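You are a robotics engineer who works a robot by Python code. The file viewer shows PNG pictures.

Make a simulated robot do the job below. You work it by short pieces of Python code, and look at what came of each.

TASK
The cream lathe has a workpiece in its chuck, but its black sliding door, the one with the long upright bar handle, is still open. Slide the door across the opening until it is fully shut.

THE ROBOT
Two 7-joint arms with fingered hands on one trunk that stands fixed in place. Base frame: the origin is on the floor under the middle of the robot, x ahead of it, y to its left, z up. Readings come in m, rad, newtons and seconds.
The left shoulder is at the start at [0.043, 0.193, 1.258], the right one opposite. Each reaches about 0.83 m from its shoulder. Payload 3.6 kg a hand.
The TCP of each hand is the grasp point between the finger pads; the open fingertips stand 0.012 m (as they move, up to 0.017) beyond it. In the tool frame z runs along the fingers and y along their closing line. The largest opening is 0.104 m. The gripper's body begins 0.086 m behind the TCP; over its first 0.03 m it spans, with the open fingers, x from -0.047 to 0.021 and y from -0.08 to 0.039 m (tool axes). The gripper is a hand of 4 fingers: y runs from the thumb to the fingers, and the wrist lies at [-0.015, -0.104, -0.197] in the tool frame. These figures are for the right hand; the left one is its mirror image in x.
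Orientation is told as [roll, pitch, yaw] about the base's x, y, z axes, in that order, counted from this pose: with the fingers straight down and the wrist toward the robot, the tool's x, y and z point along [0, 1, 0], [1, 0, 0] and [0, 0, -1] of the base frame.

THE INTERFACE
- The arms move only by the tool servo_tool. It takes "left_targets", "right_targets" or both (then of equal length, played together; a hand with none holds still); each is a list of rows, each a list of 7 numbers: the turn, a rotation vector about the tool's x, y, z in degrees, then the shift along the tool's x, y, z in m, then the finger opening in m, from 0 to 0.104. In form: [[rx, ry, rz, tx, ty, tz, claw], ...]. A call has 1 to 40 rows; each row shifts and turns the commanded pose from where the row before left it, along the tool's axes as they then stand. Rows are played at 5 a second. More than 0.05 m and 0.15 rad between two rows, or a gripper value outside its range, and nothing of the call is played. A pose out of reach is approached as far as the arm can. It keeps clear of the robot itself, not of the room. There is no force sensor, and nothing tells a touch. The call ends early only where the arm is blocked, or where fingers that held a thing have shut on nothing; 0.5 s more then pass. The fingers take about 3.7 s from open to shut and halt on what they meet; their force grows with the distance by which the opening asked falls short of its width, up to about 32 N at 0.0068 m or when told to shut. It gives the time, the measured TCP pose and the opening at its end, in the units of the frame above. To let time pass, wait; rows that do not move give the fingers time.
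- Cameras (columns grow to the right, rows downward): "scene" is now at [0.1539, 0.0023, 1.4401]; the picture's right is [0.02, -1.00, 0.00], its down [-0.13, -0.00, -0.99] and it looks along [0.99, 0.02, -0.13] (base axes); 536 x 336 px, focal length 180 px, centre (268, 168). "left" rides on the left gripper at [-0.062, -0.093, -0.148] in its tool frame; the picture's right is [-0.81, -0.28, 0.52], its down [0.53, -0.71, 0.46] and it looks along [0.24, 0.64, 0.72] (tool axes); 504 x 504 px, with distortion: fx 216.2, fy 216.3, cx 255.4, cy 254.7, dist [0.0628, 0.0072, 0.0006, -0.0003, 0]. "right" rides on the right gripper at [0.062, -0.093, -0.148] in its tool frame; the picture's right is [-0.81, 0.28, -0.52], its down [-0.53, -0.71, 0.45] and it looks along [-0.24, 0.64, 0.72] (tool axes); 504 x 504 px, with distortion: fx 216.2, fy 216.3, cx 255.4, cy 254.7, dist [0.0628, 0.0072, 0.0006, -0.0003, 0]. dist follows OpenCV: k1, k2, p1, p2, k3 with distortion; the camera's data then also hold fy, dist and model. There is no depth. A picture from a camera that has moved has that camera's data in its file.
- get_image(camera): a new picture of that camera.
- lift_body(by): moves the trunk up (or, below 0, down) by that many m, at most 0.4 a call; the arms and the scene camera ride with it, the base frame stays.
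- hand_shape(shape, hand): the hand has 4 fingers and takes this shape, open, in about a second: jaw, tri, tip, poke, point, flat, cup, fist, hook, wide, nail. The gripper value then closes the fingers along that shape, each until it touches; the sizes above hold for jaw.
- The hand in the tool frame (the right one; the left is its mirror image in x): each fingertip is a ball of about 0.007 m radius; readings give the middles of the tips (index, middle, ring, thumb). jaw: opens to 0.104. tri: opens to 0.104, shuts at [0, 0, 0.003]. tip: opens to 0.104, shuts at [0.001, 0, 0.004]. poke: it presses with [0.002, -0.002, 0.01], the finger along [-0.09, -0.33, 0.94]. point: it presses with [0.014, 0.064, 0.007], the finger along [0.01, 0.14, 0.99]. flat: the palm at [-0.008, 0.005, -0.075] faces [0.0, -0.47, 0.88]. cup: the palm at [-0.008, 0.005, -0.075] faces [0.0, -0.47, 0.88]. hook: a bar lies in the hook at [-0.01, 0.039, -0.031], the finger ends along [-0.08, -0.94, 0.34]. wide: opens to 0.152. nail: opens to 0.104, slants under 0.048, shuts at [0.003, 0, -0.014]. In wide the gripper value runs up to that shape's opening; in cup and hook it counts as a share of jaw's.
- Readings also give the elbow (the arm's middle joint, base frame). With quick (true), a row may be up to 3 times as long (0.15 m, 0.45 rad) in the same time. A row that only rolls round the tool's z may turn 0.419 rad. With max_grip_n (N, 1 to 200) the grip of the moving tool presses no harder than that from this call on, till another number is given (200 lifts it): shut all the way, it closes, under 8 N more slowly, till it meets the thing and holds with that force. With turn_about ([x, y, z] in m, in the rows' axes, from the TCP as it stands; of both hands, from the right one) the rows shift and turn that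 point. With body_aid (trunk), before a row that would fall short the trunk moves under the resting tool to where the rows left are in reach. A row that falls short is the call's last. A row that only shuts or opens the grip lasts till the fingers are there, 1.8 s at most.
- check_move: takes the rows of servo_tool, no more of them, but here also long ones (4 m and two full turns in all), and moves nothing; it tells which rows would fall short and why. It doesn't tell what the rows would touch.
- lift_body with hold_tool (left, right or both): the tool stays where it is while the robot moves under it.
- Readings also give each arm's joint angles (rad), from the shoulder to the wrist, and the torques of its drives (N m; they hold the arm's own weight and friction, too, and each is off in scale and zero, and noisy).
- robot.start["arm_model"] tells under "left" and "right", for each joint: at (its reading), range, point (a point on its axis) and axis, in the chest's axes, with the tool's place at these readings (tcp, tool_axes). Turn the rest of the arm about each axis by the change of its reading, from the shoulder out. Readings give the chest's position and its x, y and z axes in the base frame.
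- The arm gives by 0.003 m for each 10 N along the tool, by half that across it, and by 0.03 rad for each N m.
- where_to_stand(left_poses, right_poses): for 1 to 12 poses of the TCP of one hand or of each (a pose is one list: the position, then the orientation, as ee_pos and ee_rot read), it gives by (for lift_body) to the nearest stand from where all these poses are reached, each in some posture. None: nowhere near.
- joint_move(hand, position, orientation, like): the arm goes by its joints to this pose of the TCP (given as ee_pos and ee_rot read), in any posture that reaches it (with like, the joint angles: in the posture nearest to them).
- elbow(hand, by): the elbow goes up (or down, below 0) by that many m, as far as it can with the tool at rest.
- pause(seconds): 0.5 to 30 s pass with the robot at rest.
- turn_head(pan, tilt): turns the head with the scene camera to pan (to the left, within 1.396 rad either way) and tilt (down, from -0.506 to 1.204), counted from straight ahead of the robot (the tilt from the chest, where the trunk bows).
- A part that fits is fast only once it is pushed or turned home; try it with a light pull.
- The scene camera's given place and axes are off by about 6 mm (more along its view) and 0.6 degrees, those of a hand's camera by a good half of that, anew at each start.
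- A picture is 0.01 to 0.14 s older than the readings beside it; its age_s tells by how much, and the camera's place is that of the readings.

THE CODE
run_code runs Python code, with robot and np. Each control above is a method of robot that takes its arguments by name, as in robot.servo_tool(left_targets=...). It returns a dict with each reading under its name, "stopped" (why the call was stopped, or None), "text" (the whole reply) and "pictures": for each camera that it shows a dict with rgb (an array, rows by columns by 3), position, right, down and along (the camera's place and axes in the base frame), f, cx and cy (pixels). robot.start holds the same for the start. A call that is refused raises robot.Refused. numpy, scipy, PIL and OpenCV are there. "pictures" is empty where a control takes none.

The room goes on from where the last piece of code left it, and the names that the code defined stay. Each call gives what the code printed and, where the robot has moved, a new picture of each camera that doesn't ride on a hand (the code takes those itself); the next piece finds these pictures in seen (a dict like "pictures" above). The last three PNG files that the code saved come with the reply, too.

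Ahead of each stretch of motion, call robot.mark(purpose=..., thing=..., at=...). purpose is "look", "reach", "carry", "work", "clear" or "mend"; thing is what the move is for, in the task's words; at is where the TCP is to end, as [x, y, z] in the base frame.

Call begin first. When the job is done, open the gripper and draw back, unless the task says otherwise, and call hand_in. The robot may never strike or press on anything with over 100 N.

Request:
begin()

```text
The code runs in /workdir/runs/start0.
t: 0.0
left_ee_pos: [0.391, 0.1544, 1.4409]
left_ee_rot: [-0.002, 0.0, 0.001]
left_grip_width: 0.1038
left_shape: jaw
left_fingertips: [[-0.0067, 0.0581, 0.003], [0.011, 0.0588, 0.0041], [0.0273, 0.0602, -0.0006], [-0.0001, -0.059, 0.0022]]
left_joint angles: [2.618, 0.688, -1.175, 1.641, 1.672, -2.011, 0.99]
left_joint torques: [10.65, -2.87, 4.66, -2.06, -0.5, 0.43, 0.03]
left_elbow: [0.2286, 0.3716, 1.4383]
right_ee_pos: [0.4577, -0.221, 1.4697]
right_ee_rot: [0.002, 0.0, -0.001]
right_grip_width: 0.1038
right_shape: jaw
right_fingertips: [[0.0064, 0.0576, 0.0024], [-0.0112, 0.0589, 0.004], [-0.0285, 0.0597, 0.0005], [0.0008, -0.0594, 0.0015]]
right_joint angles: [2.616, 0.672, -1.225, 1.29, -1.623, 1.967, -2.522]
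right_joint torques: [13.04, -4.14, 5.19, -2.46, -0.3, -0.55, 0.12]
right_elbow: [0.233, -0.3668, 1.4364]
trunk travel left (down, up): [-0.483, 0.053]
chest position: [0.0226, 0.0009, 1.2645]
chest axes: [[0.9488, 0.0, -0.3159], [0.0, 1.0, 0.0], [0.3159, 0.0, 0.9488]]
head pan, tilt: [0.023, 0.133]
at 0 s; pictures: scene
```

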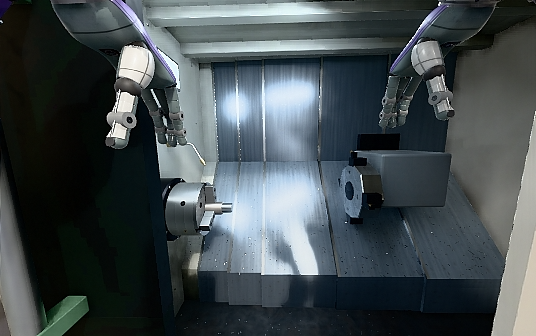

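```python
from PIL import Image
import cv2
print(robot.start.keys())
print(robot.start['arm_model'])
def save(p,name,s=2,gamma=1.0):
    im=(255*(p['rgb']/255.)**gamma).astype(np.uint8)
    im=Image.fromarray(im); im=im.resize((im.width*s,im.height*s),Image.LANCZOS); im.save(name)
P0={}
for c in ['scene','left','right']:
    r=robot.get_image(camera=c)
    p=r['pictures'][c]; P0[c]=p
    print({k:v for k,v in p.items() if k!='rgb'})
    save(p,c+'0.png',3 if c=='scene' else 2,0.55)
```

```text
dict_keys(['stopped', 'text', 't', 'left_ee_pos', 'left_ee_rot', 'left_grip_width', 'left_shape', 'left_fingertips', 'left_joint angles', 'left_joint torques', 'left_elbow', 'right_ee_pos', 'right_ee_rot', 'right_grip_width', 'right_shape', 'right_fingertips', 'right_joint angles', 'right_joint torques', 'right_elbow', 'trunk travel left (down, up)', 'chest position', 'chest axes', 'head pan, tilt', 'pictures', 'arm_model'])
{'left': {'at': [2.6173, 0.68853, -1.17496, 1.64078, 1.67237, -2.0101, 0.9896], 'range': [[-1.15192, 2.96706], [-0.40143, 2.56563], [-2.56563, 2.56563], [0.03491, 2.51327], [-2.86234, 2.86234], [-2.00713, 2.00713], [-3.00197, 3.00197]], 'point': [[0.02, 0.1246, 0.0], [0.02, 0.1926, 0.0], [0.0562, 0.2521, 0.0626], [0.1394, 0.3701, 0.229], [0.1444, 0.3175, 0.31], [0.1312, 0.1696, 0.4377], [0.1765, 0.1696, 0.4064]], 'axis': [[0.0, -1.0, 0.0], [-0.8657, 0.0, 0.5006], [-0.3866, -0.6354, -0.6685], [0.9214, -0.2978, -0.2498], [0.0673, 0.7552, -0.6521], [-0.4743, -0.5507, -0.6868], [-0.8231, 0.0006, 0.568]], 'slides': [False, False, False, False, False, False, False], 'tcp': [0.2926, 0.1544, 0.2835], 'tool_axes': [[-0.0007, 1.0, -0.0021], [0.9489, 0.0013, 0.3155], [0.3155, -0.0017, -0.9489]]}, 'right': {'at': [2.6159, 0.67265, -1.22487, 1.28962, -1.62228, 1.96629, -2.5227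], 'range': [[-1.15192, 2.96706], [-0.40143, 2.56563], [-2.56563, 2.56563], [0.03491, 2.51327], [-2.86234, 2.86234], [-2.00713, 2.00713], [-3.00197, 3.00197]], 'point': [[0.02, -0.1246, 0.0], [0.02, -0.1926, 0.0], [0.0567, -0.2509, 0.0633], [0.1425, -0.3656, 0.2308], [0.1636, -0.3398, 0.3215], [0.1851, -0.2352, 0.4857], [0.2304, -0.2352, 0.4545]], 'axis': [[0.0, -1.0, 0.0], [0.8649, 0.0, -0.5019], [0.3925, -0.6231, 0.6765], [-0.9197, -0.2652, 0.2894], [0.1098, 0.534, 0.8383], [-0.329, 0.8154, -0.4764], [0.8232, 0.0004, -0.5677]], 'slides': [False, False, False, False, False, False, False], 'tcp': [0.3465, -0.22, 0.3316], 'tool_axes': [[0.0005, 1.0, 0.0015], [0.9488, -0.001, 0.3158], [0.3158, 0.0013, -0.9488]]}}
{'position': array([0.1539, 0.0023, 1.4401]), 'right': array([ 0.0233, -0.9997,  0.    ]), 'down': array([-0.1325, -0.0031, -0.9912]), 'along': array([ 0.9909,  0.0231, -0.1325]), 'f': 179.6, 'cx': 268.0, 'cy': 168.0, 'age_s': 0.03}
{'position': array([0.2983, 0.0925, 1.5882]), 'right': array([-0.2744, -0.8115, -0.5158]), 'down': array([-0.7151,  0.5309, -0.4548]), 'along': array([ 0.6429,  0.244 , -0.726 ]), 'f': 216.2, 'cx': 255.4, 'cy': 254.7, 'fy': 216.3, 'dist': array([ 0.0628,  0.0072,  0.0006, -0.0003,  0.    ]), 'model': 'radial', 'age_s': 0.032}
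{'position': array([ 0.3639, -0.1585,  1.618 ]), 'right': array([ 0.2734, -0.8107,  0.5176]), 'down': array([-0.7143, -0.5315, -0.4552]), 'along': array([ 0.6443, -0.2453, -0.7244]), 'f': 216.2, 'cx': 255.4, 'cy': 254.7, 'fy': 216.3, 'dist': array([ 0.0628,  0.0072,  0.0006, -0.0003,  0.    ]), 'model': 'radial', 'age_s': 0.041}
at 0 s; pictures: scene0.png, left0.png, right0.png
```

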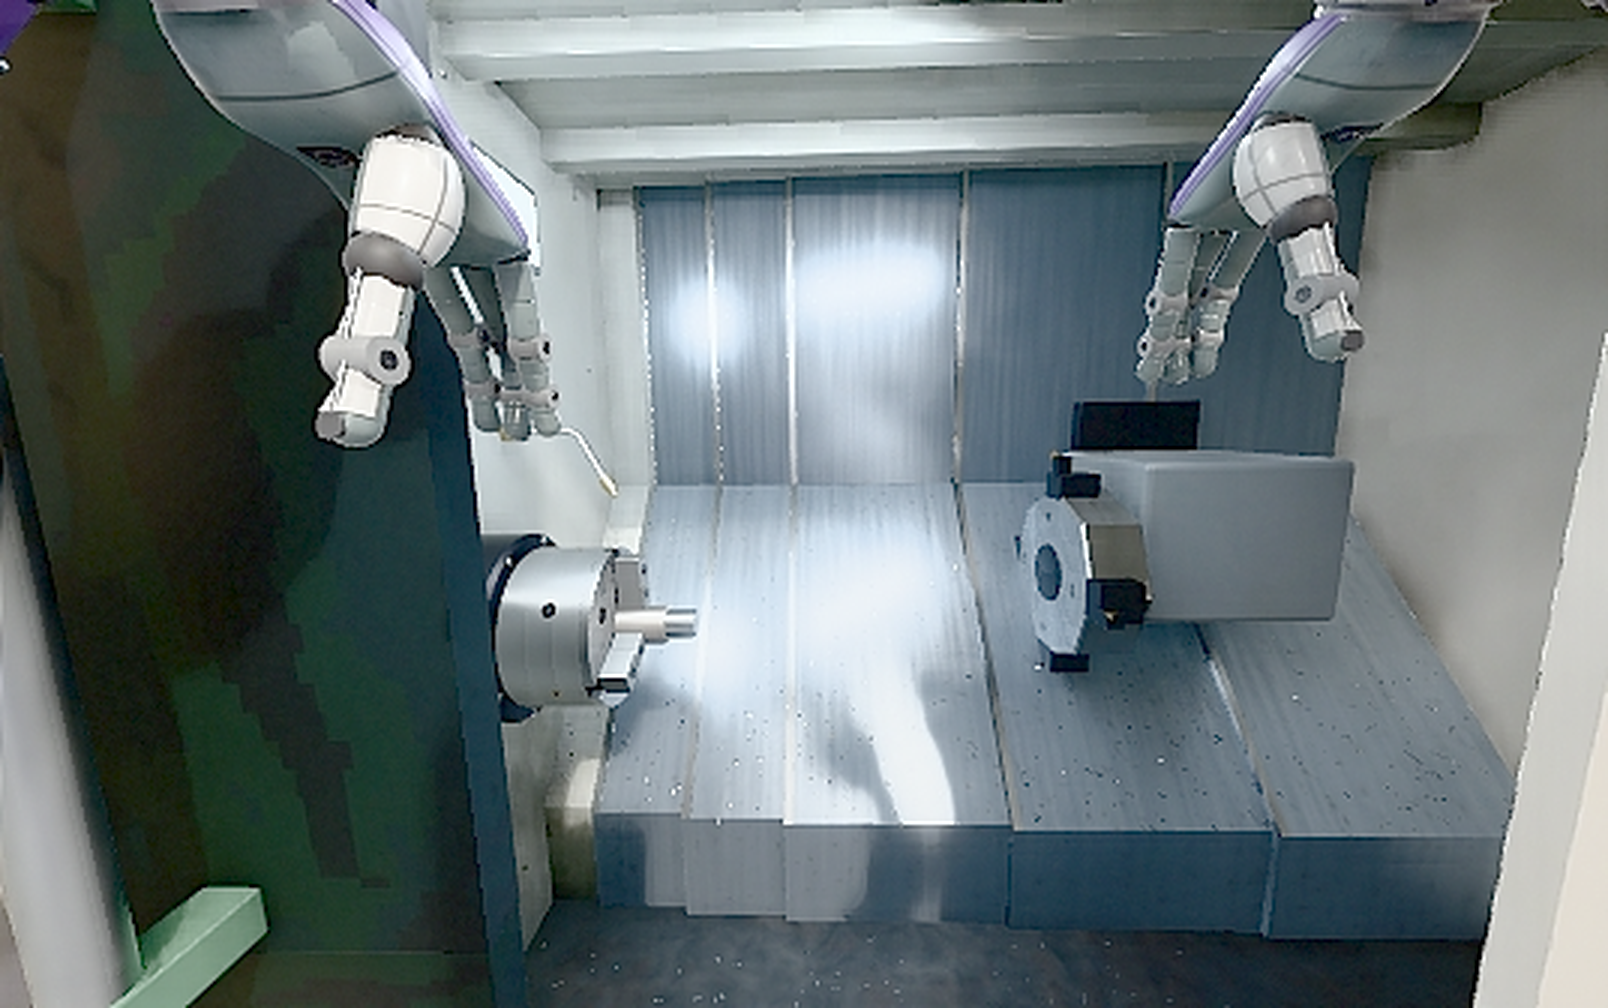

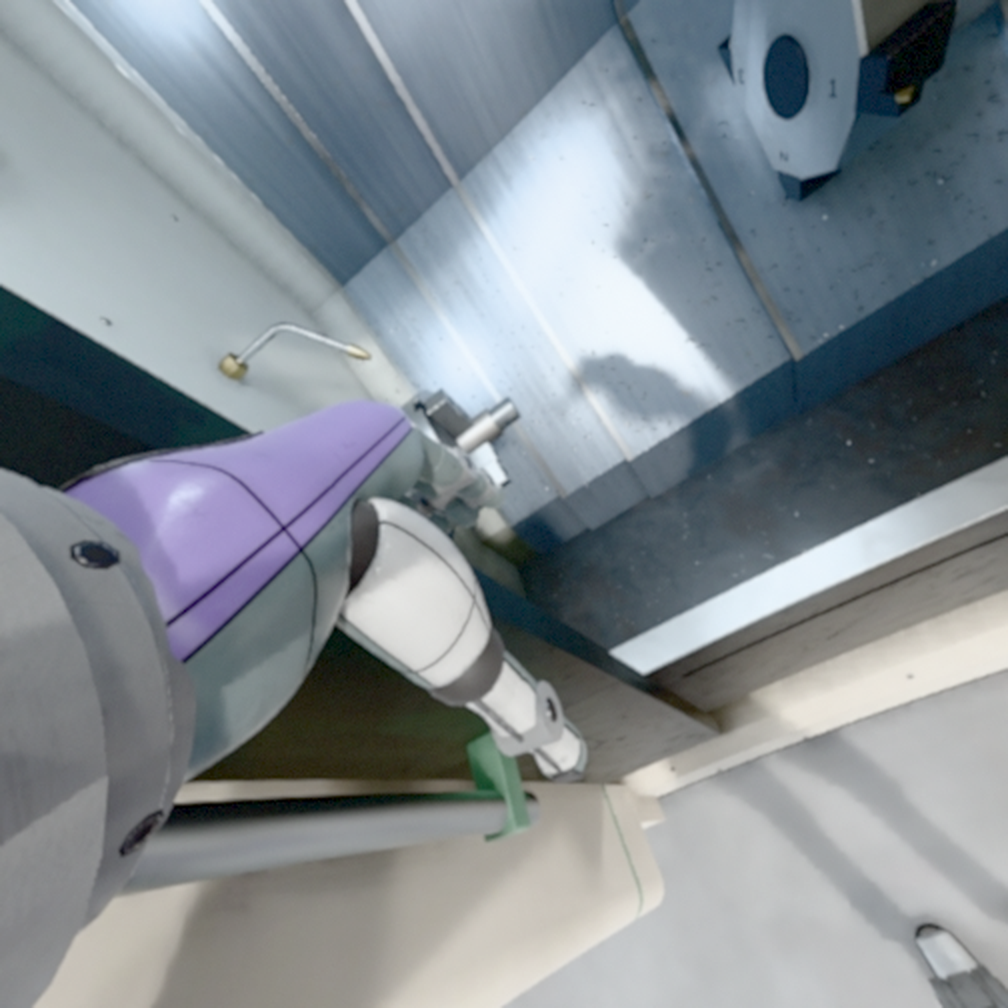

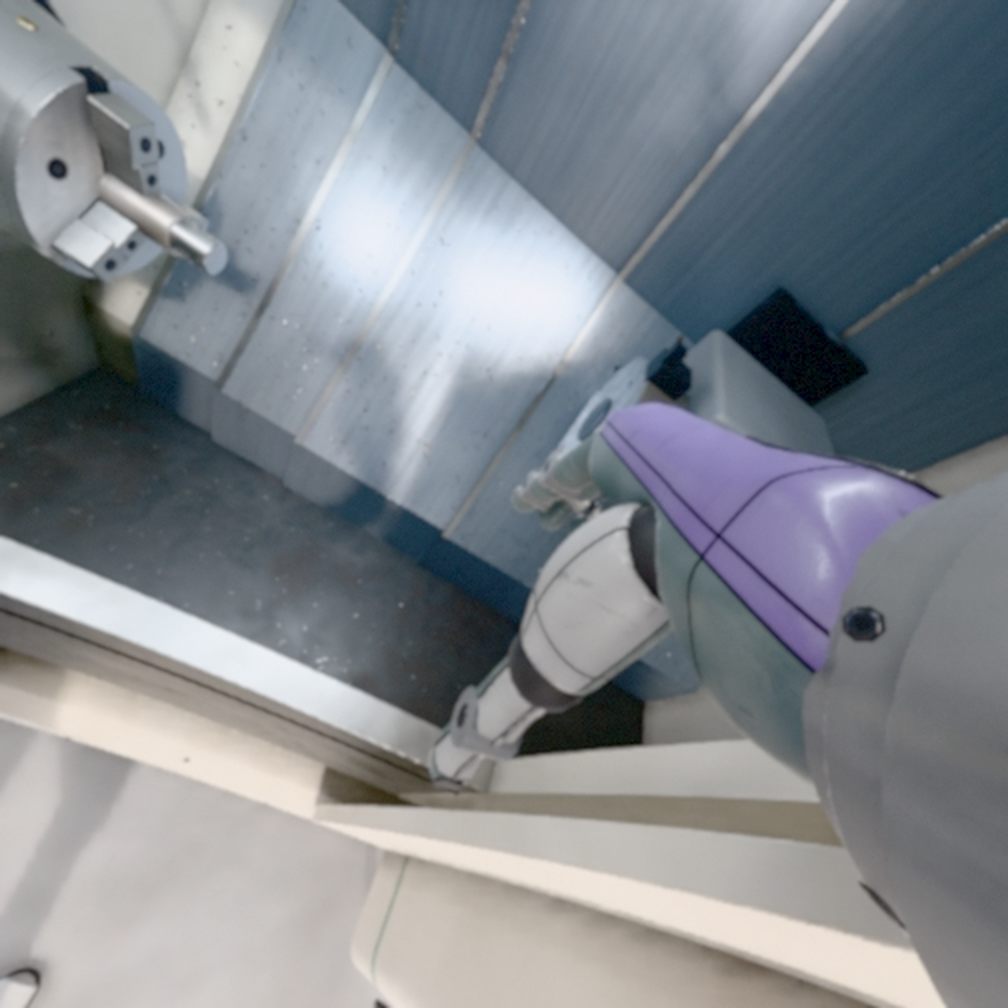

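```python
def ray(p,u,v):
    K=np.array([[p['f'],0,p['cx']],[0,p.get('fy',p['f']),p['cy']],[0,0,1]])
    d=p.get('dist',None)
    n=cv2.undistortPoints(np.array([[[u,v]]],float),K,None if d is None else np.array(d,float))[0,0]
    w=n[0]*np.array(p['right'])+n[1]*np.array(p['down'])+np.array(p['along'])
    return np.array(p['position']),w/np.linalg.norm(w)
def proj(p,X):
    X=np.atleast_2d(X)-np.array(p['position'])
    c=np.stack([X@p['right'],X@p['down'],X@p['along']],1)
    K=np.array([[p['f'],0,p['cx']],[0,p.get('fy',p['f']),p['cy']],[0,0,1]])
    d=p.get('dist',np.zeros(5))
    return cv2.projectPoints(c,np.zeros(3),np.zeros(3),K,np.array(d,float))[0][:,0]
def tri(rays):
    A=np.zeros((3,3));b=np.zeros(3)
    for o,d in rays:
        M=np.eye(3)-np.outer(d,d);A+=M;b+=M@o
    X=np.linalg.solve(A,b)
    return X,[round(float(np.linalg.norm(np.cross(X-o,d))),4) for o,d in rays]
def R_(p,u,v,s): return ray(p,(u+.5)/s-.5,(v+.5)/s-.5)
S,L,R=P0['scene'],P0['left'],P0['right']
print('wp tip',tri([R_(S,697,622,3),R_(L,513,409,2),R_(R,217,258,2)]))
print('nozzle',tri([R_(S,615,493,3),R_(L,369,356,2)]))
print('bracket corner top door side',tri([R_(S,258,889,3),R_(L,495,733,2)]))
print('bracket corner top door side L',tri([R_(S,205,886,3),R_(L,469,742,2)]))
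robot.mark(purpose='look',thing='door handle',at=list(robot.start['left_ee_pos']))
r=robot.turn_head(pan=0.8,tilt=0.15)
print(r['text'])
S1=robot.get_image(camera='scene')['pictures']['scene']
print({k:v for k,v in S1.items() if k!='rgb'})
save(S1,'s1.png',3,0.55)
```

```text
wp tip (array([0.83098522, 0.16108613, 1.18491632]), [0.0087, 0.0099, 0.0089])
nozzle (array([0.86066104, 0.27394772, 1.36046923]), [0.0021, 0.0021])
bracket corner top door side (array([0.42693091, 0.32915869, 1.17689807]), [0.0019, 0.0019])
bracket corner top door side L (array([0.43064122, 0.36322741, 1.17520768]), [0.0004, 0.0004])
t: 1.5
left_ee_pos: [0.391, 0.1544, 1.4409]
left_ee_rot: [-0.002, 0.0, 0.001]
left_grip_width: 0.1038
left_shape: jaw
left_fingertips: [[-0.0067, 0.0581, 0.003], [0.011, 0.0588, 0.0041], [0.0273, 0.0602, -0.0006], [-0.0001, -0.059, 0.0022]]
left_joint angles: [2.618, 0.688, -1.175, 1.641, 1.672, -2.011, 0.99]
left_joint torques: [10.61, -3.03, 4.58, -1.92, -0.51, 0.41, 0.03]
left_elbow: [0.2286, 0.3716, 1.4383]
right_ee_pos: [0.4576, -0.221, 1.4697]
right_ee_rot: [0.002, 0.0, -0.001]
right_grip_width: 0.1038
right_shape: jaw
right_fingertips: [[0.0064, 0.0576, 0.0024], [-0.0112, 0.0589, 0.004], [-0.0285, 0.0597, 0.0005], [0.0008, -0.0594, 0.0015]]
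right_joint angles: [2.616, 0.672, -1.225, 1.29, -1.623, 1.967, -2.522]
right_joint torques: [12.9, -3.99, 5.58, -2.23, -0.29, -0.56, 0.17]
right_elbow: [0.233, -0.3668, 1.4364]
trunk travel left (down, up): [-0.483, 0.053]
chest position: [0.0225, 0.0009, 1.2645]
chest axes: [[0.9488, 0.0, -0.3159], [0.0, 1.0, 0.0], [0.3159, 0.0, 0.9488]]
head pan, tilt: [0.801, 0.15]
{'position': array([0.1242, 0.0707, 1.4384]), 'right': array([ 0.7177, -0.6963,  0.    ]), 'down': array([-0.1039, -0.1071, -0.9888]), 'along': array([ 0.6885,  0.7097, -0.1493]), 'f': 179.6, 'cx': 268.0, 'cy': 168.0, 'age_s': 0.019}
at 2 s; pictures: scene, s1.png
```

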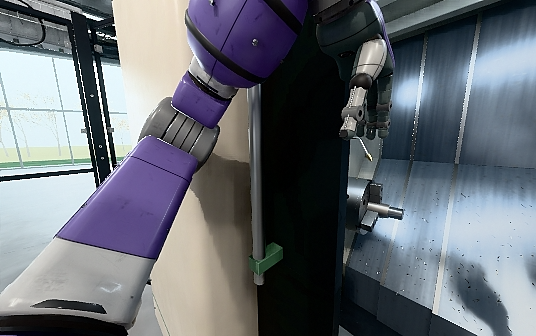

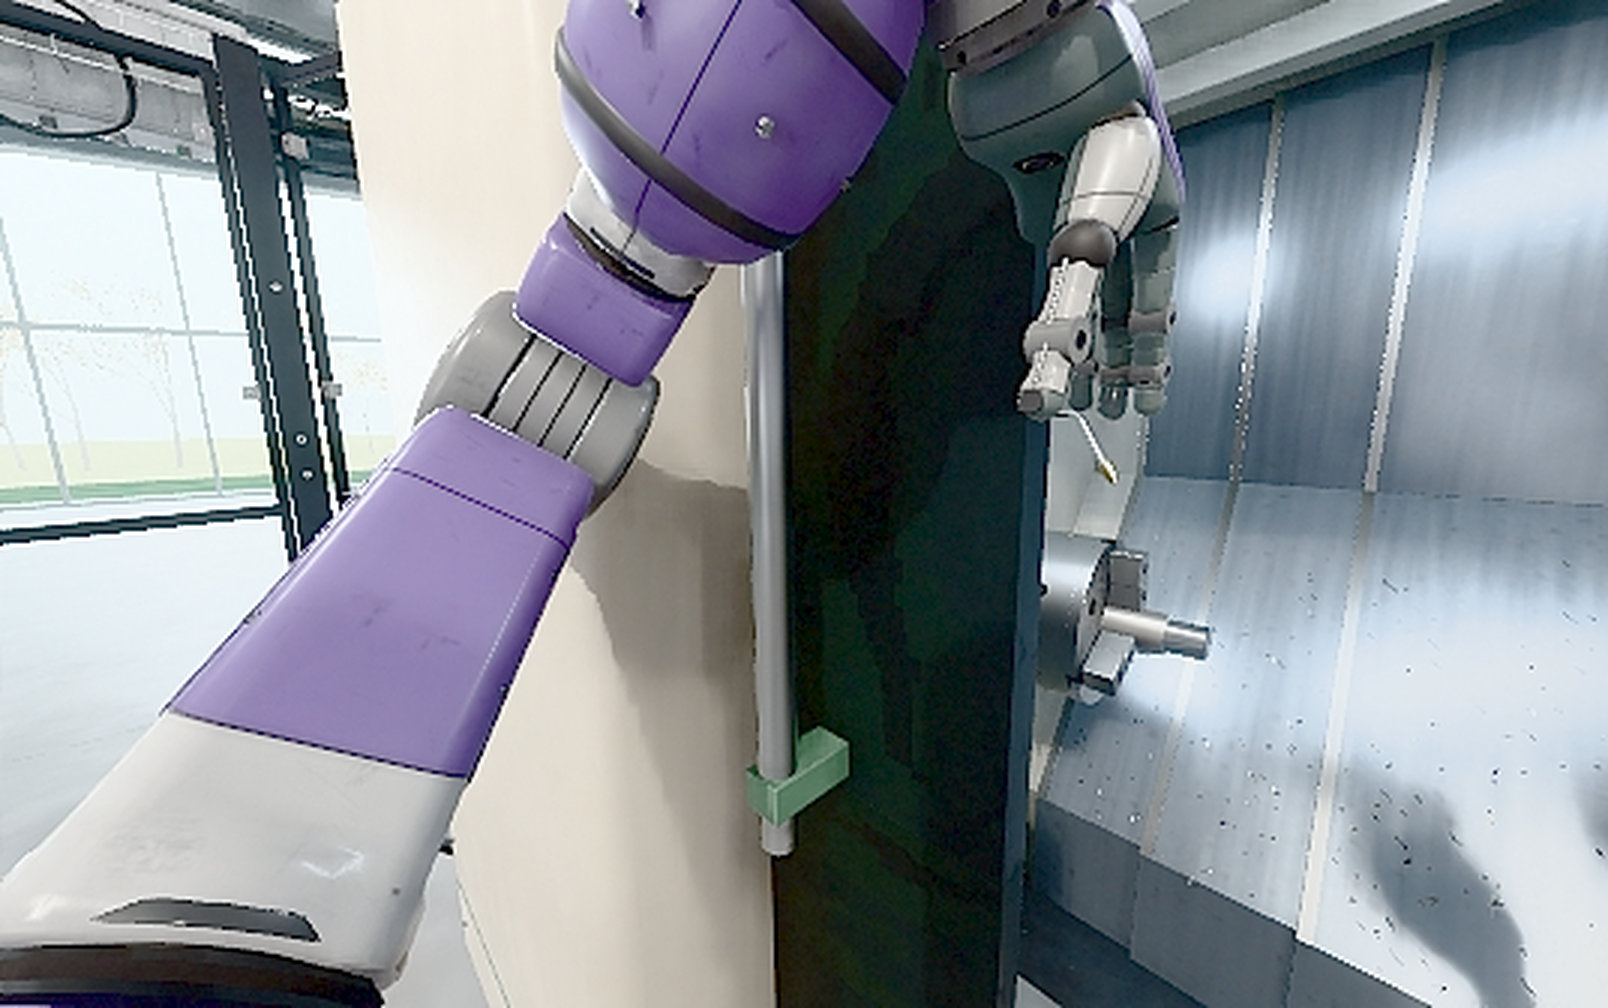

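```python
def crop(p,name,u0,v0,u1,v1,s=8,gamma=0.55,step=10):
    im=(255*(p['rgb'][v0:v1,u0:u1]/255.)**gamma).astype(np.uint8)
    im=cv2.resize(im,None,fx=s,fy=s,interpolation=cv2.INTER_CUBIC)
    for u in range((u0//step+1)*step,u1,step):
        x=int((u-u0+.5)*s); cv2.line(im,(x,0),(x,8),(255,0,0),1); cv2.putText(im,str(u),(x-12,20),0,0.4,(255,0,0),1)
    for v in range((v0//step+1)*step,v1,step):
        y=int((v-v0+.5)*s); cv2.line(im,(0,y),(8,y),(255,0,0),1); cv2.putText(im,str(v),(10,y+4),0,0.4,(255,0,0),1)
    Image.fromarray(im).save(name)
crop(S1,'c1.png',230,210,310,300,10)
crop(L,'c2.png',200,340,380,440,7)
robot.mark(purpose='look',thing='door opening',at=list(robot.start['left_ee_pos']))
r=robot.turn_head(pan=-0.7,tilt=0.35)
S2=robot.get_image(camera='scene')['pictures']['scene']
print({k:v for k,v in S2.items() if k!='rgb'})
save(S2,'s2.png',3,0.7)
```

```text
{'position': array([ 0.131 , -0.0636,  1.4187]), 'right': array([-0.6447, -0.7644,  0.    ]), 'down': array([-0.262 ,  0.2209, -0.9395]), 'along': array([ 0.7181, -0.6057, -0.3427]), 'f': 179.6, 'cx': 268.0, 'cy': 168.0, 'age_s': 0.021}
at 4 s; pictures: scene, c1.png, c2.png, s2.png
```

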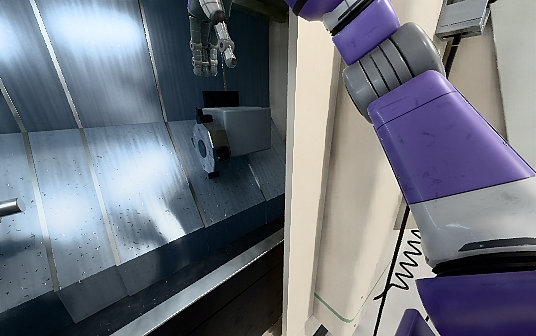

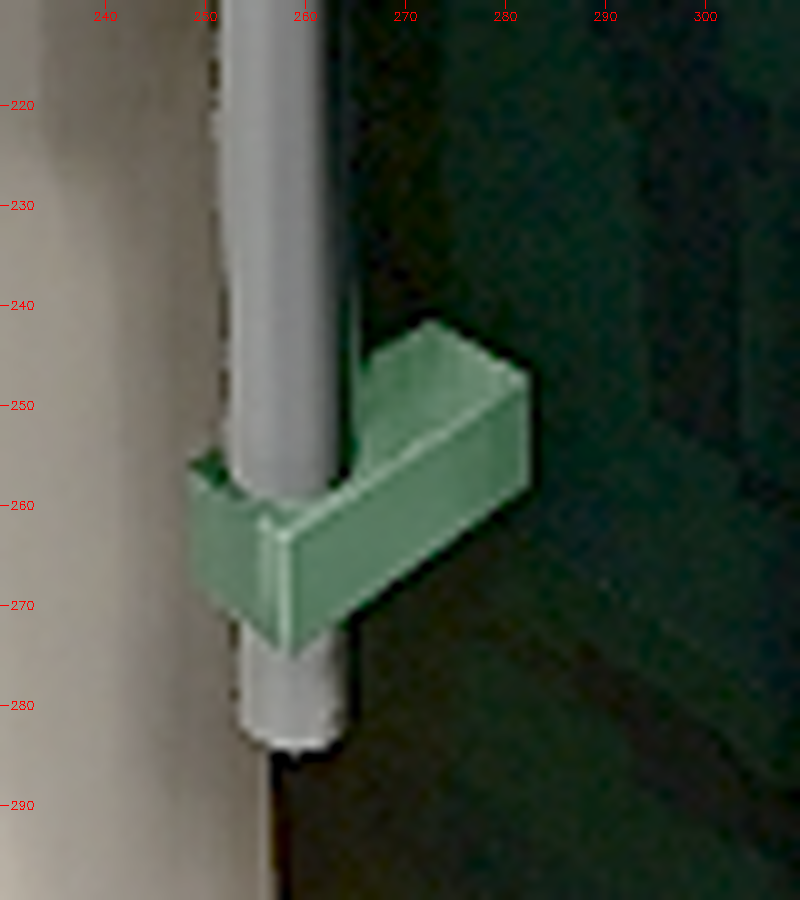

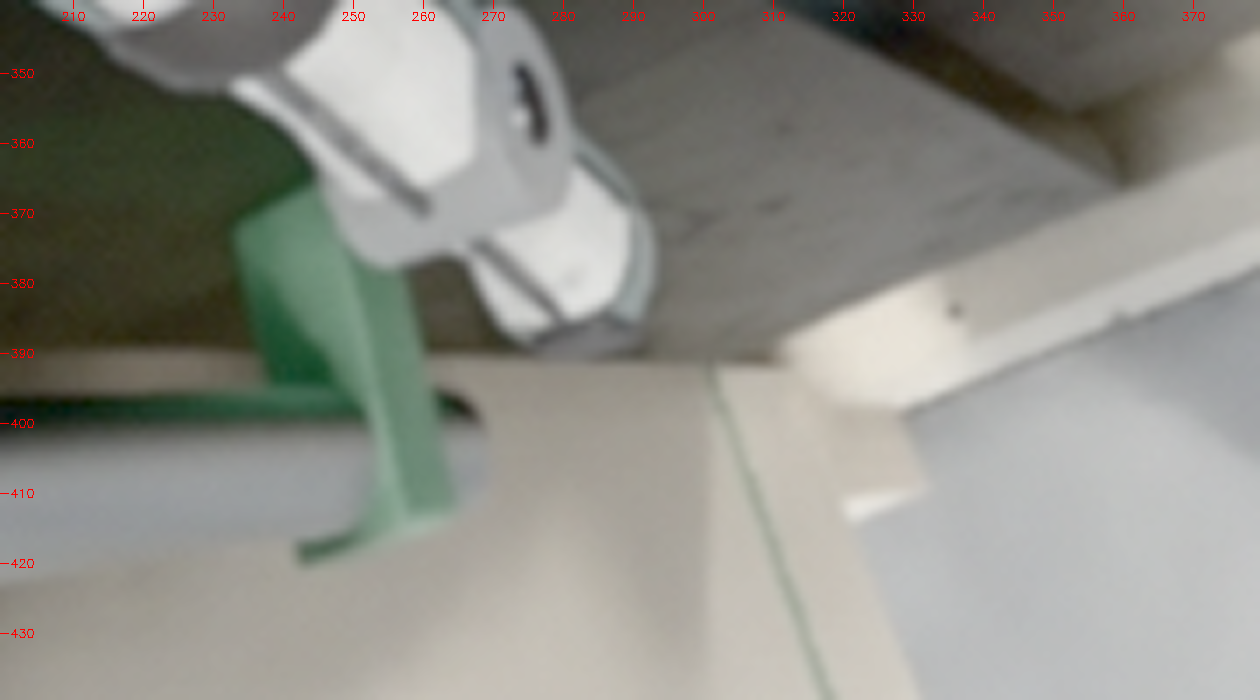

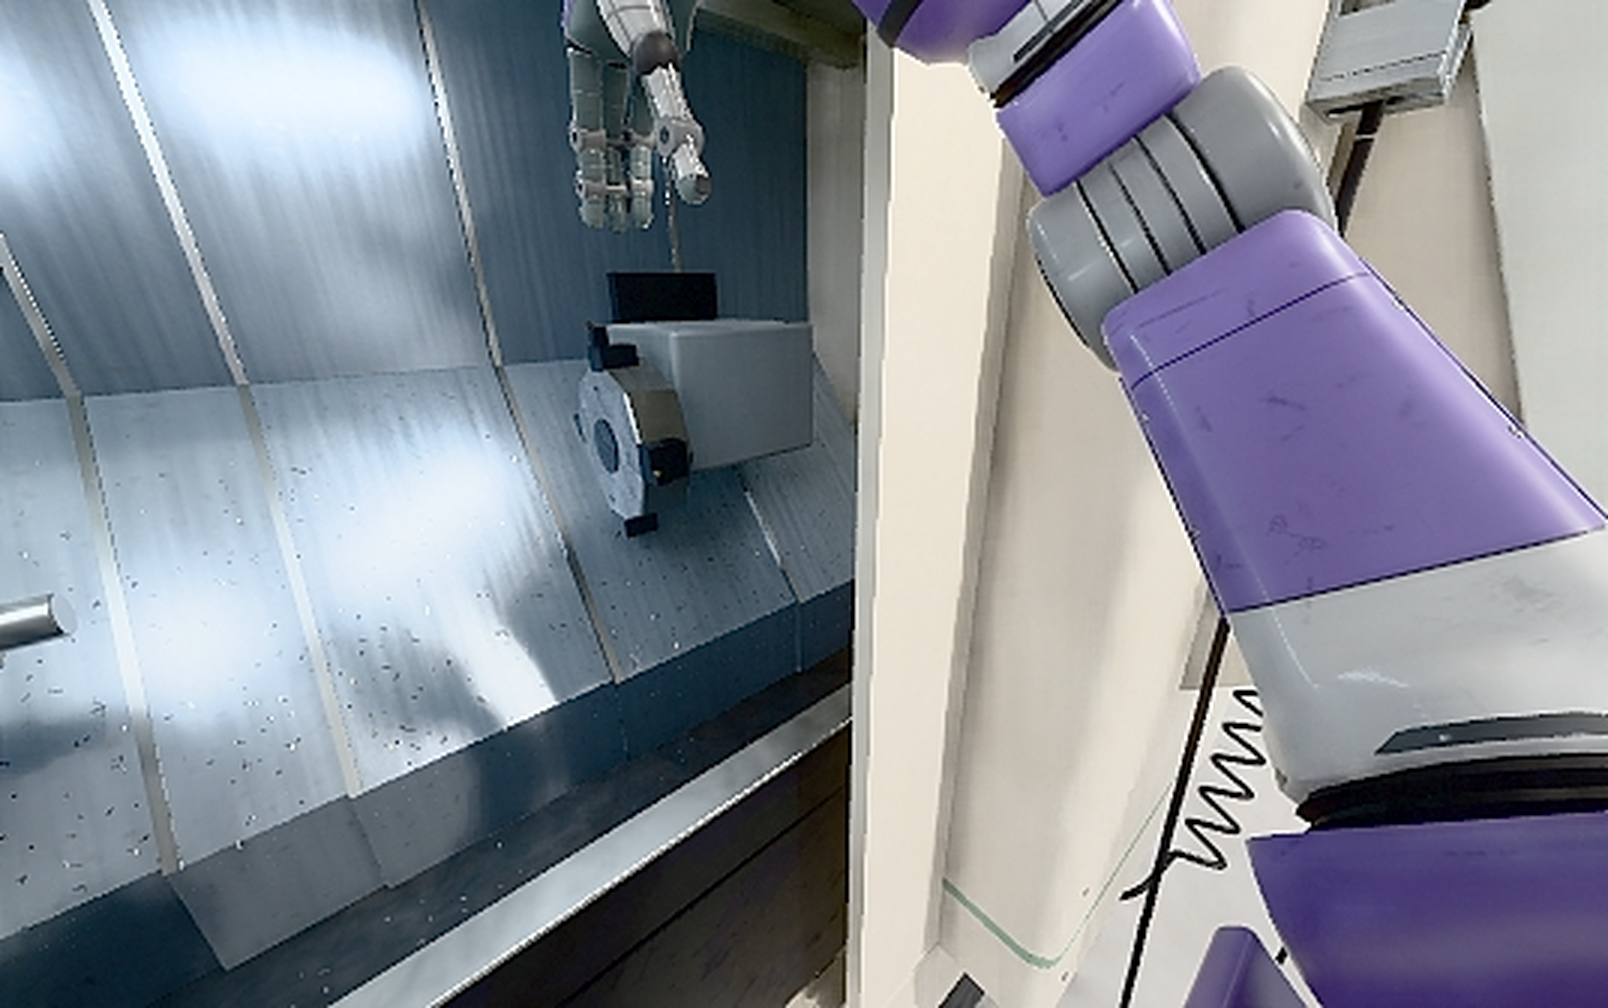

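```python
np.set_printoptions(precision=4,suppress=True)
print('br door-left top',tri([ray(S1,272.5,241.5),ray(L,233,372),R_(S,205,886,3)]))
print('br door-right top',tri([ray(S1,282.3,247),R_(S,260,889,3)]))
print('br front-left top',tri([ray(S1,248.3,255.8),ray(L,242,420)]))
print('br front-right top',tri([ray(S1,257.8,263),ray(L,257.5,415)]))
print('br front-right bot',tri([ray(S1,258.3,275.3),ray(L,264.5,412.5)]))
def az(p,u,v,s=1):
    o,d=R_(p,u,v,s); return o[:2],np.degrees(np.arctan2(d[1],d[0]))
def tri2(L_):
    return tri([(np.r_[o,0],np.array([np.cos(np.radians(a)),np.sin(np.radians(a)),0])) for o,a in L_])
print('bar S1',az(S1,251,220),az(S1,265,220),az(S1,745,280,3),az(S1,790,280,3))
print('bar L',az(L,210,397),az(L,210,421.5),az(L,150,887,2),az(L,180,805,2))
print('bar S',az(S,0,740,3),az(S,52,1000,3),az(S,135,930,3),az(S,5,370,3))
print('door edge S',az(S,470,450,3),az(S,525,950,3),az(S,430,450,3),az(S,488,950,3))
print('door edge S1',az(S1,1048,450,3),az(S1,1018,950,3),az(S1,1025,450,3),az(S1,1000,950,3))
print('door edge L',az(L,5,287,2),az(L,240,428,2),az(L,610,652,2),az(L,718,720,2),'front',az(L,5,375,2),az(L,500,618,2),az(L,715,730,2))
print('jamb S',az(S,1605,340,3),az(S,1475,1000,3),az(S,1605,720,3),az(S,1545,1000,3))
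print('jamb S2',[az(S2,u,v,3) for u,v in [(866,100),(848,900),(893,100),(866,900),(985,350),(930,900),(1005,350),(945,880)]])
print('jamb R',[az(R,u,v,2) for u,v in [(745,740),(495,758),(805,802),(490,793),(830,848),(420,806),(870,925),(320,820),(900,985),(400,853)]])
```

```text
br door-left top (array([0.4286, 0.3642, 1.1804]), [0.0055, 0.0009, 0.0051])
br door-right top (array([0.4554, 0.3581, 1.1563]), [0.0048, 0.0048])
br front-left top (array([0.3494, 0.3631, 1.1838]), [0.0023, 0.0023])
br front-right top (array([0.3465, 0.3284, 1.1864]), [0.0015, 0.0015])
br front-right bot (array([0.3495, 0.3312, 1.1549]), [0.0011, 0.0011])
bar S1 (array([0.1242, 0.0707]), np.float64(51.584795775678636)) (array([0.1242, 0.0707]), np.float64(46.880649403027945)) (array([0.1242, 0.0707]), np.float64(51.91606334644906)) (array([0.1242, 0.0707]), np.float64(47.385816848359006))
bar L (array([0.2983, 0.0925]), np.float64(72.0422000500599)) (array([0.2983, 0.0925]), np.float64(78.11898332865141)) (array([0.2983, 0.0925]), np.float64(77.69453042066417)) (array([0.2983, 0.0925]), np.float64(71.84267666111418))
bar S (array([0.1539, 0.0023]), np.float64(59.34075686374312)) (array([0.1539, 0.0023]), np.float64(59.44883060182623)) (array([0.1539, 0.0023]), np.float64(55.84518663518403)) (array([0.1539, 0.0023]), np.float64(56.73204131877767))
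door edge S (array([0.1539, 0.0023]), np.float64(33.085745188015196)) (array([0.1539, 0.0023]), np.float64(31.849099808411268)) (array([0.1539, 0.0023]), np.float64(36.04638286944858)) (array([0.1539, 0.0023]), np.float64(35.048553869394034))
door edge S1 (array([0.1242, 0.0707]), np.float64(21.67978695428134)) (array([0.1242, 0.0707]), np.float64(21.321566135587492)) (array([0.1242, 0.0707]), np.float64(23.738632571748216)) (array([0.1242, 0.0707]), np.float64(23.177740443164762))
door edge L (array([0.2983, 0.0925]), np.float64(34.05605544553143)) (array([0.2983, 0.0925]), np.float64(34.24882337874377)) (array([0.2983, 0.0925]), np.float64(33.790051298462366)) (array([0.2983, 0.0925]), np.float64(33.37845291080875)) front (array([0.2983, 0.0925]), np.float64(40.13728756357519)) (array([0.2983, 0.0925]), np.float64(40.07237013033107)) (array([0.2983, 0.0925]), np.float64(39.36010255847937))
jamb S (array([0.1539, 0.0023]), np.float64(-53.86895023465696)) (array([0.1539, 0.0023]), np.float64(-53.704539122350425)) (array([0.1539, 0.0023]), np.float64(-56.37394748142531)) (array([0.1539, 0.0023]), np.float64(-56.329495805498745))
jamb S2 [(array([ 0.131 , -0.0636]), np.float64(-45.54711719036323)), (array([ 0.131 , -0.0636]), np.float64(-46.765518806899294)), (array([ 0.131 , -0.0636]), np.float64(-47.91372667288117)), (array([ 0.131 , -0.0636]), np.float64(-49.49255933933748)), (array([ 0.131 , -0.0636]), np.float64(-57.98534521792555)), (array([ 0.131 , -0.0636]), np.float64(-58.77918952319137)), (array([ 0.131 , -0.0636]), np.float64(-59.822074657732)), (array([ 0.131 , -0.0636]), np.float64(-60.489582789725844))]
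jamb R [(array([ 0.3639, -0.1585]), np.float64(-65.92545761578477)), (array([ 0.3639, -0.1585]), np.float64(-65.5841085670043)), (array([ 0.3639, -0.1585]), np.float64(-71.7798292711072)), (array([ 0.3639, -0.1585]), np.float64(-72.05240623996906)), (array([ 0.3639, -0.1585]), np.float64(-75.33696941387939)), (array([ 0.3639, -0.1585]), np.float64(-75.05637328134684)), (array([ 0.3639, -0.1585]), np.float64(-80.26283527269501)), (array([ 0.3639, -0.1585]), np.float64(-81.71563199937556)), (array([ 0.3639, -0.1585]), np.float64(-83.39343087333707)), (array([ 0.3639, -0.1585]), np.float64(-85.59961671448384))]
at 4 s; pictures: none, as the robot has not moved
```

```python
oS,oS1,oS2,oL,oR=[p['position'][:2] for p in (S,S1,S2,L,R)]
print('bar',tri2([(oS1,49.4),(oL,75.0),(oS,58.3)]))
print('door edge back',tri2([(oS1,21.5),(oL,34.0),(oS,32.5)]))
print('door edge front',tri2([(oS1,23.5),(oL,40.1),(oS,35.5)]))
for a,b in [(-46,-65.7),(-46,-72),(-46,-75.2),(-48.7,-75.2),(-48.7,-81),(-58.4,-81),(-58.4,-84.5),(-60,-84.5)]:
    X=tri2([(oS2,a),(oR,b)])[0]; print(a,b,X,np.degrees(np.arctan2(*(X[:2]-oS)[::-1])))
print(tri2([(oS2,-46),(oS,-53.8)]),tri2([(oS2,-48.7),(oS,-56.35)]))
# direction of horizontal lines (sill)
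def plane(p,a,b,s):
    n=np.cross(R_(p,*a,s)[1],R_(p,*b,s)[1]);n/=np.linalg.norm(n);d=np.cross(n,[0,0,1]);return n,np.degrees(np.arctan2(d[1],d[0]))%180
print(plane(L,(612,650),(1005,458),2),plane(L,(645,673),(1005,510),2),plane(R,(2,536),(435,730),2),plane(R,(2,583),(420,765),2),plane(S2,(335,1003),(848,685),3),plane(S2,(470,1003),(848,720),3))
print(plane(L,(660,797),(1005,662),2),plane(R,(2,719),(310,820),2))
crop(R,'c1.png',140,330,470,504,5,0.9)
crop(S2,'c2.png',240,150,400,336,6,0.9)
crop(L,'c3.png',0,110,260,470,4,0.4)
```

```text
bar (array([0.3693, 0.3546, 0.    ]), [0.0013, 0.0007, 0.0019])
door edge back (array([0.472 , 0.2074, 0.    ]), [0.0003, 0.0018, 0.0021])
door edge front (array([0.4341, 0.2048, 0.    ]), [0.0006, 0.0016, 0.0021])
-46 -65.7 [ 0.4879 -0.4332  0.    ] -52.5121926568314
-46 -72 [ 0.4355 -0.3789  0.    ] -53.546709944257856
-46 -75.2 [ 0.4171 -0.3599  0.    ] -53.99248529362352
-48.7 -75.2 [ 0.4282 -0.4019  0.    ] -55.83769015994332
-48.7 -81 [ 0.3968 -0.3661  0.    ] -56.60583367252638
-58.4 -81 [ 0.4244 -0.5405  0.    ] -63.511514263720514
-58.4 -84.5 [ 0.3963 -0.4948  0.    ] -64.00692643710701
-60 -84.5 [ 0.3996 -0.5287  0.    ] -65.17563448804314
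(array([ 0.4248, -0.3678,  0.    ]), [0.0, 0.0]) (array([ 0.4066, -0.3773,  0.    ]), [0.0, 0.0])
(array([-0.9427, -0.0006, -0.3336]), np.float64(90.03901192410851)) (array([-0.9633,  0.0029, -0.2685]), np.float64(89.82979024635233)) (array([-0.974 ,  0.0051, -0.2267]), np.float64(89.6981368706523)) (array([-0.986 ,  0.0166, -0.1659]), np.float64(89.03380825768457)) (array([-0.7573, -0.0167, -0.6529]), np.float64(91.26017107519446)) (array([-0.8072, -0.0552, -0.5877]), np.float64(93.91431811936194))
(array([-0.9965, -0.0149, -0.0823]), np.float64(90.85505728089733)) (array([-0.9997, -0.0025, -0.026 ]), np.float64(90.14410456631421))
at 4 s; pictures: c1.png, c2.png, c3.png
```

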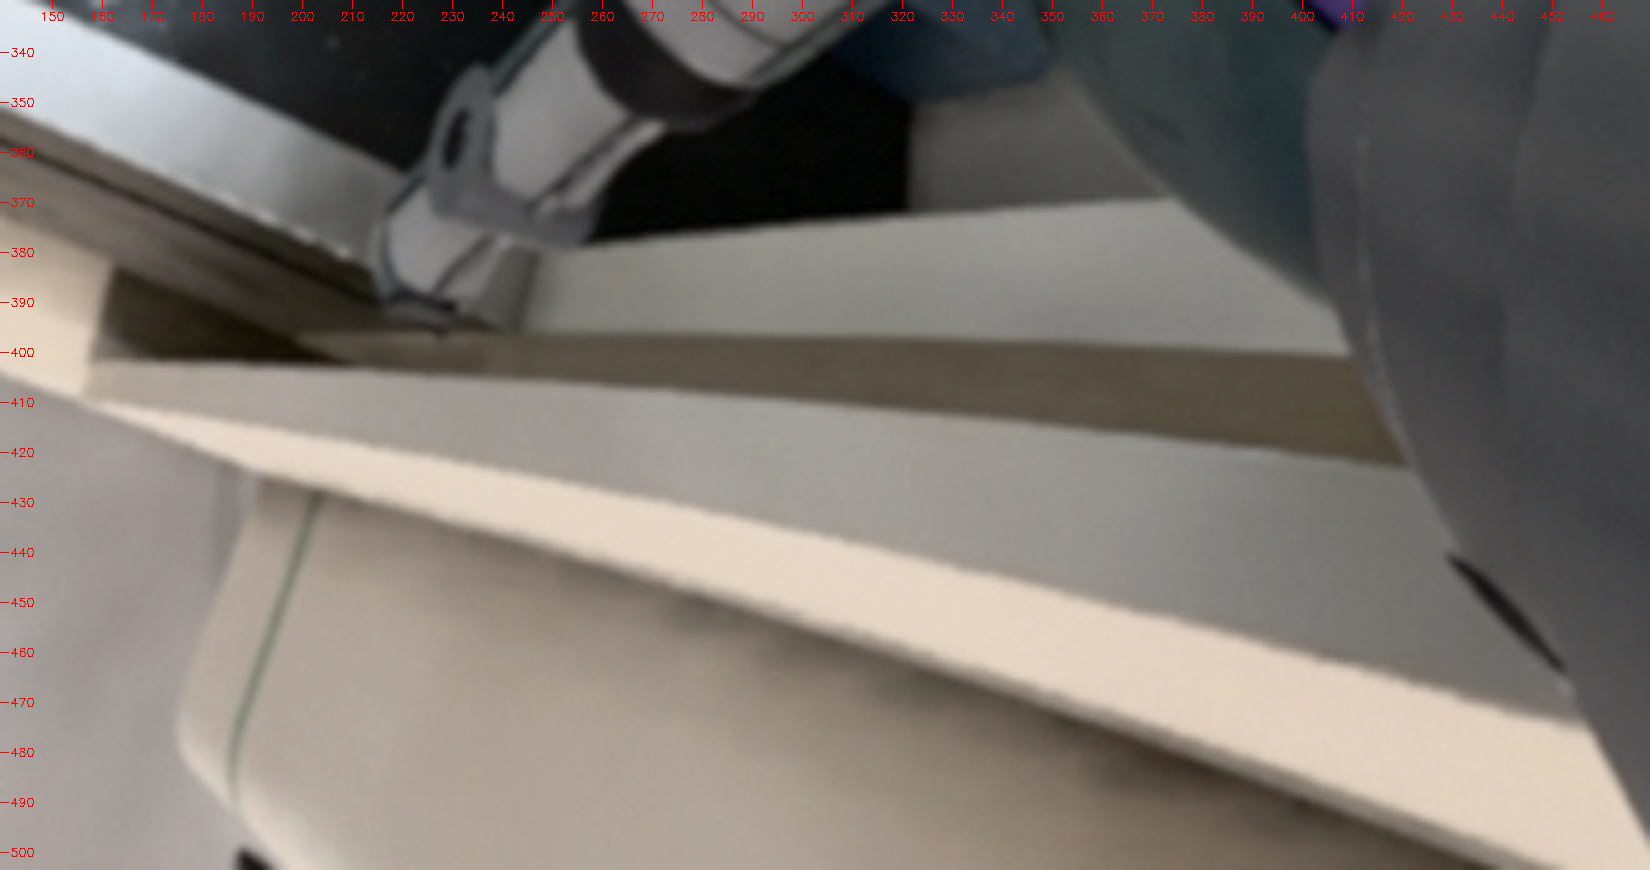

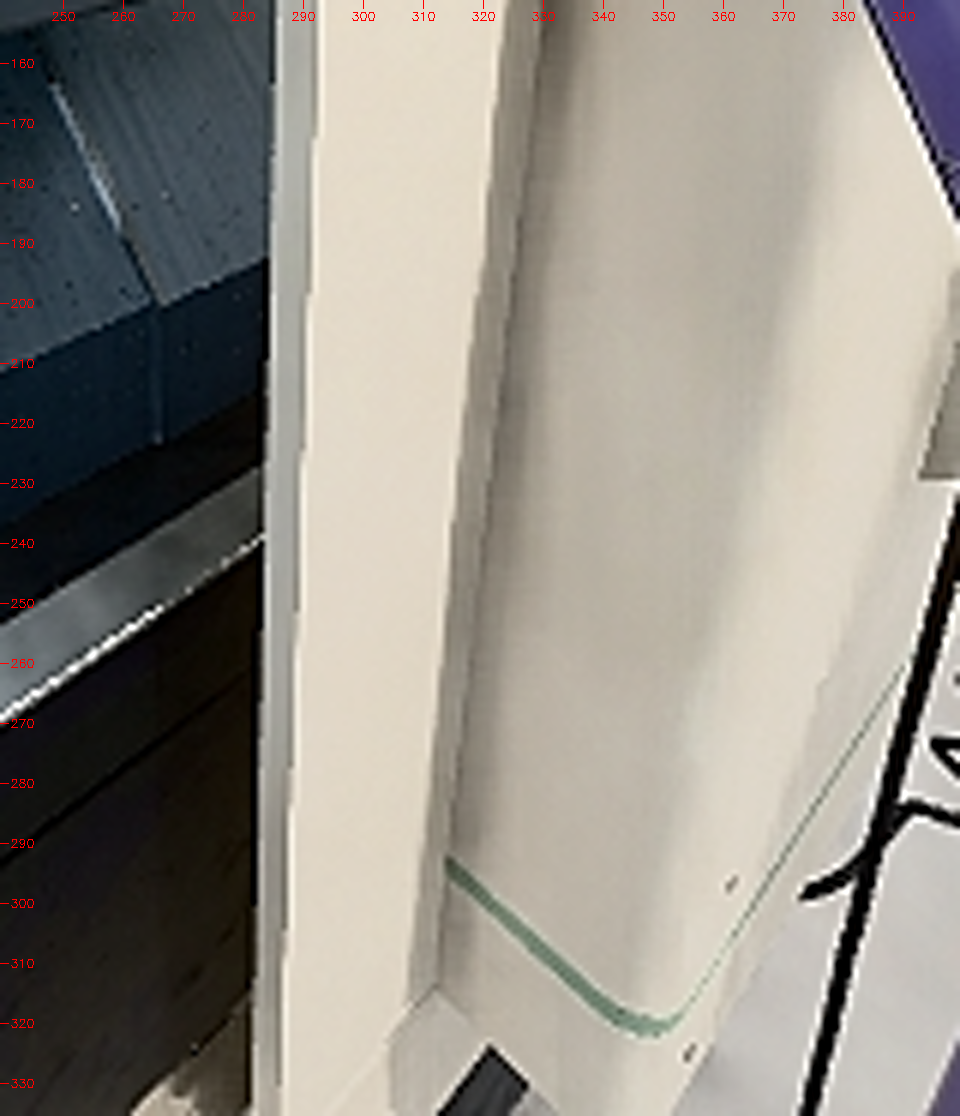

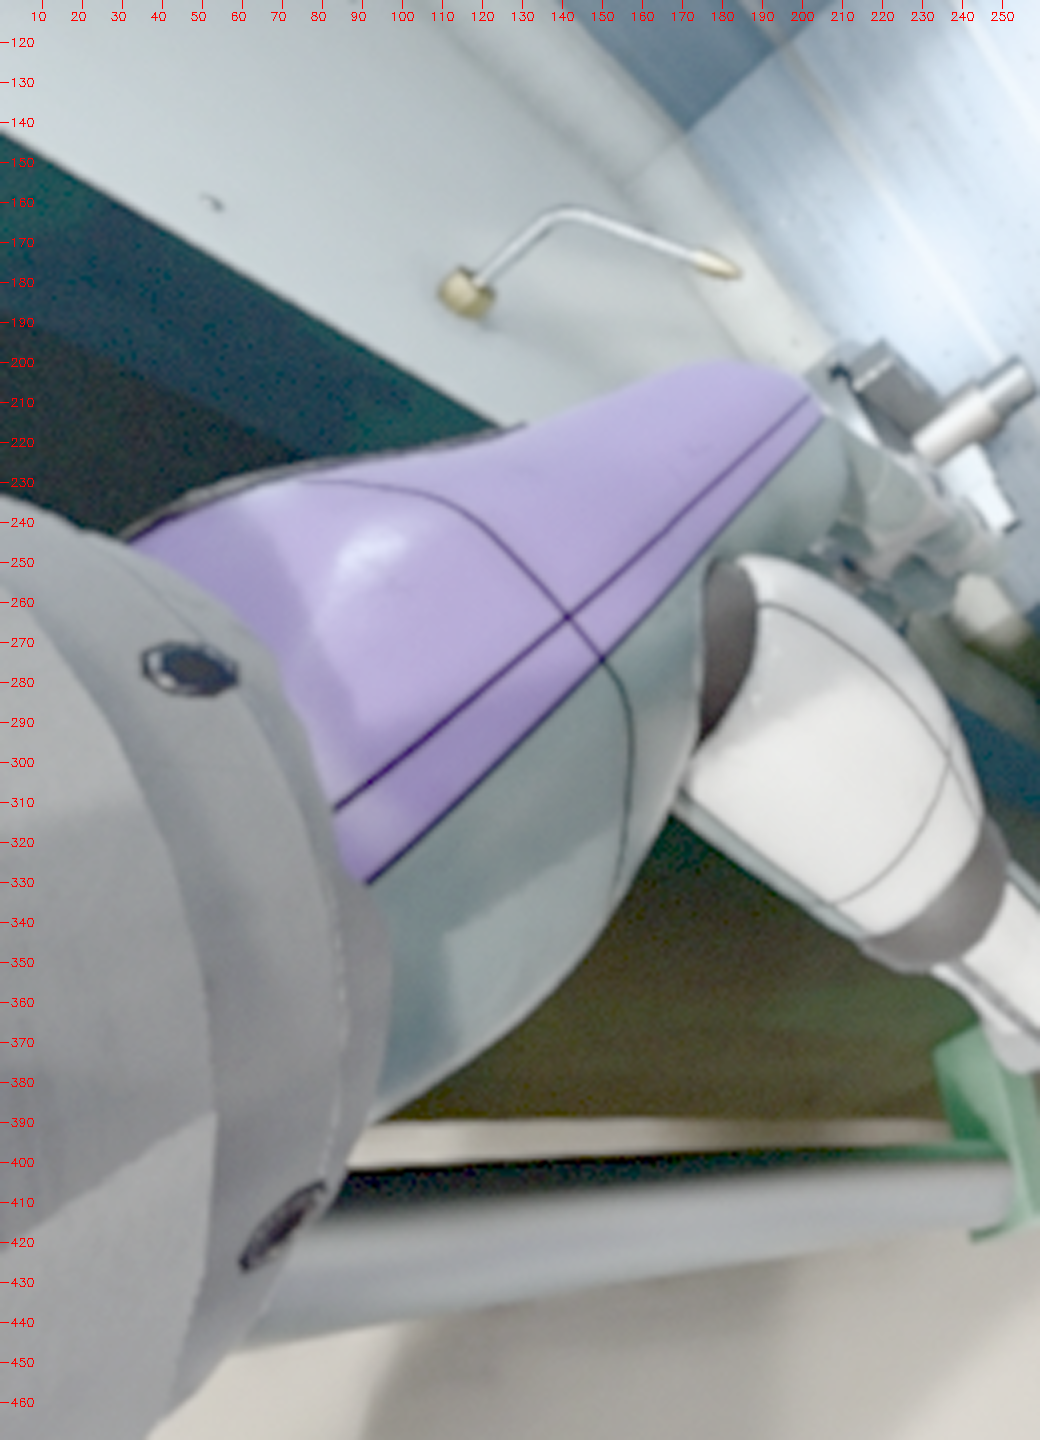

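```python
print('L wall edge',az(L,150,390),az(L,300,391),'S1',az(S1,256.5,290),az(S1,258,330))
print('L outer',az(L,655,908,2),az(L,505,1003,2),'S1',az(S1,340,10,3),az(S1,385,400,3),az(S1,480,1000,3))
def onz(p,u,v,z,s=1):
    o,d=R_(p,u,v,s); return o+d*(z-o[2])/d[2]
def onx(p,u,v,x,s=1):
    o,d=R_(p,u,v,s); return o+d*(x-o[0])/d[0]
print('right green',tri([ray(S2,314,294),ray(R,203.5,428)]),tri([ray(S2,348,321),ray(R,186,483)]))
for z in (0.2,0.3,0.4,0.5):
    print(z,'L',[onz(L,u,v,z,2)[:2] for u,v in [(603,785),(620,830),(636,880),(641,900),(639,915)]])
    print(z,'R',[onz(R,u,v,z)[:2] for u,v in [(203.5,428),(190,465),(186,483),(187,492)]])
    print(z,'S2',[onz(S2,u,v,z)[:2] for u,v in [(314,294),(341,318),(348,321),(354,317),(390,260)]])
    print(z,'S1',[onz(S1,u,v,z,3)[:2] for u,v in [(457,880),(500,1000)]])
crop(S1,'c1.png',100,130,290,336,5,0.9)
crop(L,'c2.png',0,370,400,504,4,1.2)
```

```text
L wall edge (array([0.2983, 0.0925]), np.float64(70.09634698381628)) (array([0.2983, 0.0925]), np.float64(69.78664028166247)) S1 (array([0.1242, 0.0707]), np.float64(49.995432990499715)) (array([0.1242, 0.0707]), np.float64(49.59794715452204))
L outer (array([0.2983, 0.0925]), np.float64(98.08603177940856)) (array([0.2983, 0.0925]), np.float64(97.53242736260783)) S1 (array([0.1242, 0.0707]), np.float64(83.33866855647452)) (array([0.1242, 0.0707]), np.float64(83.31287769110678)) (array([0.1242, 0.0707]), np.float64(81.17395748730637))
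right green (array([ 0.3881, -0.5103,  0.7236]), [0.002, 0.002]) (array([ 0.2641, -0.5237,  0.7133]), [0.0084, 0.0084])
0.2 L [array([0.4783, 0.597 ]), array([0.3777, 0.5953]), array([0.2823, 0.6007]), array([0.2485, 0.606 ]), array([0.2273, 0.6237])]
0.2 R [array([ 0.404 , -0.7135]), array([ 0.27  , -0.7098]), array([ 0.2163, -0.7201]), array([ 0.1937, -0.7389])]
0.2 S2 [array([ 0.5801, -0.8501]), array([ 0.3875, -0.8548]), array([ 0.3525, -0.8718]), array([ 0.3396, -0.9199]), array([ 0.3469, -1.5601])]
0.2 S1 [array([0.3499, 1.6749]), array([0.3429, 1.2479])]
0.3 L [array([0.4653, 0.5607]), array([0.372 , 0.5591]), array([0.2835, 0.5641]), array([0.2521, 0.5691]), array([0.2324, 0.5854])]
0.3 R [array([ 0.4012, -0.6743]), array([ 0.2766, -0.6709]), array([ 0.2267, -0.6805]), array([ 0.2057, -0.6979])]
0.3 S2 [array([ 0.5432, -0.7855]), array([ 0.3664, -0.7899]), array([ 0.3343, -0.8055]), array([ 0.3224, -0.8497]), array([ 0.3292, -1.4373])]
0.3 S1 [array([0.3317, 1.5454]), array([0.3252, 1.1529])]
0.4 L [array([0.4523, 0.5243]), array([0.3662, 0.5229]), array([0.2846, 0.5275]), array([0.2557, 0.5321]), array([0.2376, 0.5471])]
0.4 R [array([ 0.3983, -0.6352]), array([ 0.2832, -0.632 ]), array([ 0.2371, -0.6409]), array([ 0.2177, -0.657 ])]
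0.4 S2 [array([ 0.5064, -0.721 ]), array([ 0.3454, -0.725 ]), array([ 0.3161, -0.7391]), array([ 0.3053, -0.7794]), array([ 0.3115, -1.3145])]
0.4 S1 [array([0.3135, 1.4158]), array([0.3076, 1.0578])]
0.5 L [array([0.4394, 0.488 ]), array([0.3605, 0.4866]), array([0.2858, 0.4909]), array([0.2593, 0.4951]), array([0.2427, 0.5089])]
0.5 R [array([ 0.3955, -0.5961]), array([ 0.2898, -0.5931]), array([ 0.2475, -0.6013]), array([ 0.2297, -0.6161])]
0.5 S2 [array([ 0.4695, -0.6565]), array([ 0.3243, -0.66  ]), array([ 0.298 , -0.6728]), array([ 0.2882, -0.7091]), array([ 0.2937, -1.1917])]
0.5 S1 [array([0.2952, 1.2863]), array([0.2899, 0.9627])]
at 4 s; pictures: c1.png, c2.png
```

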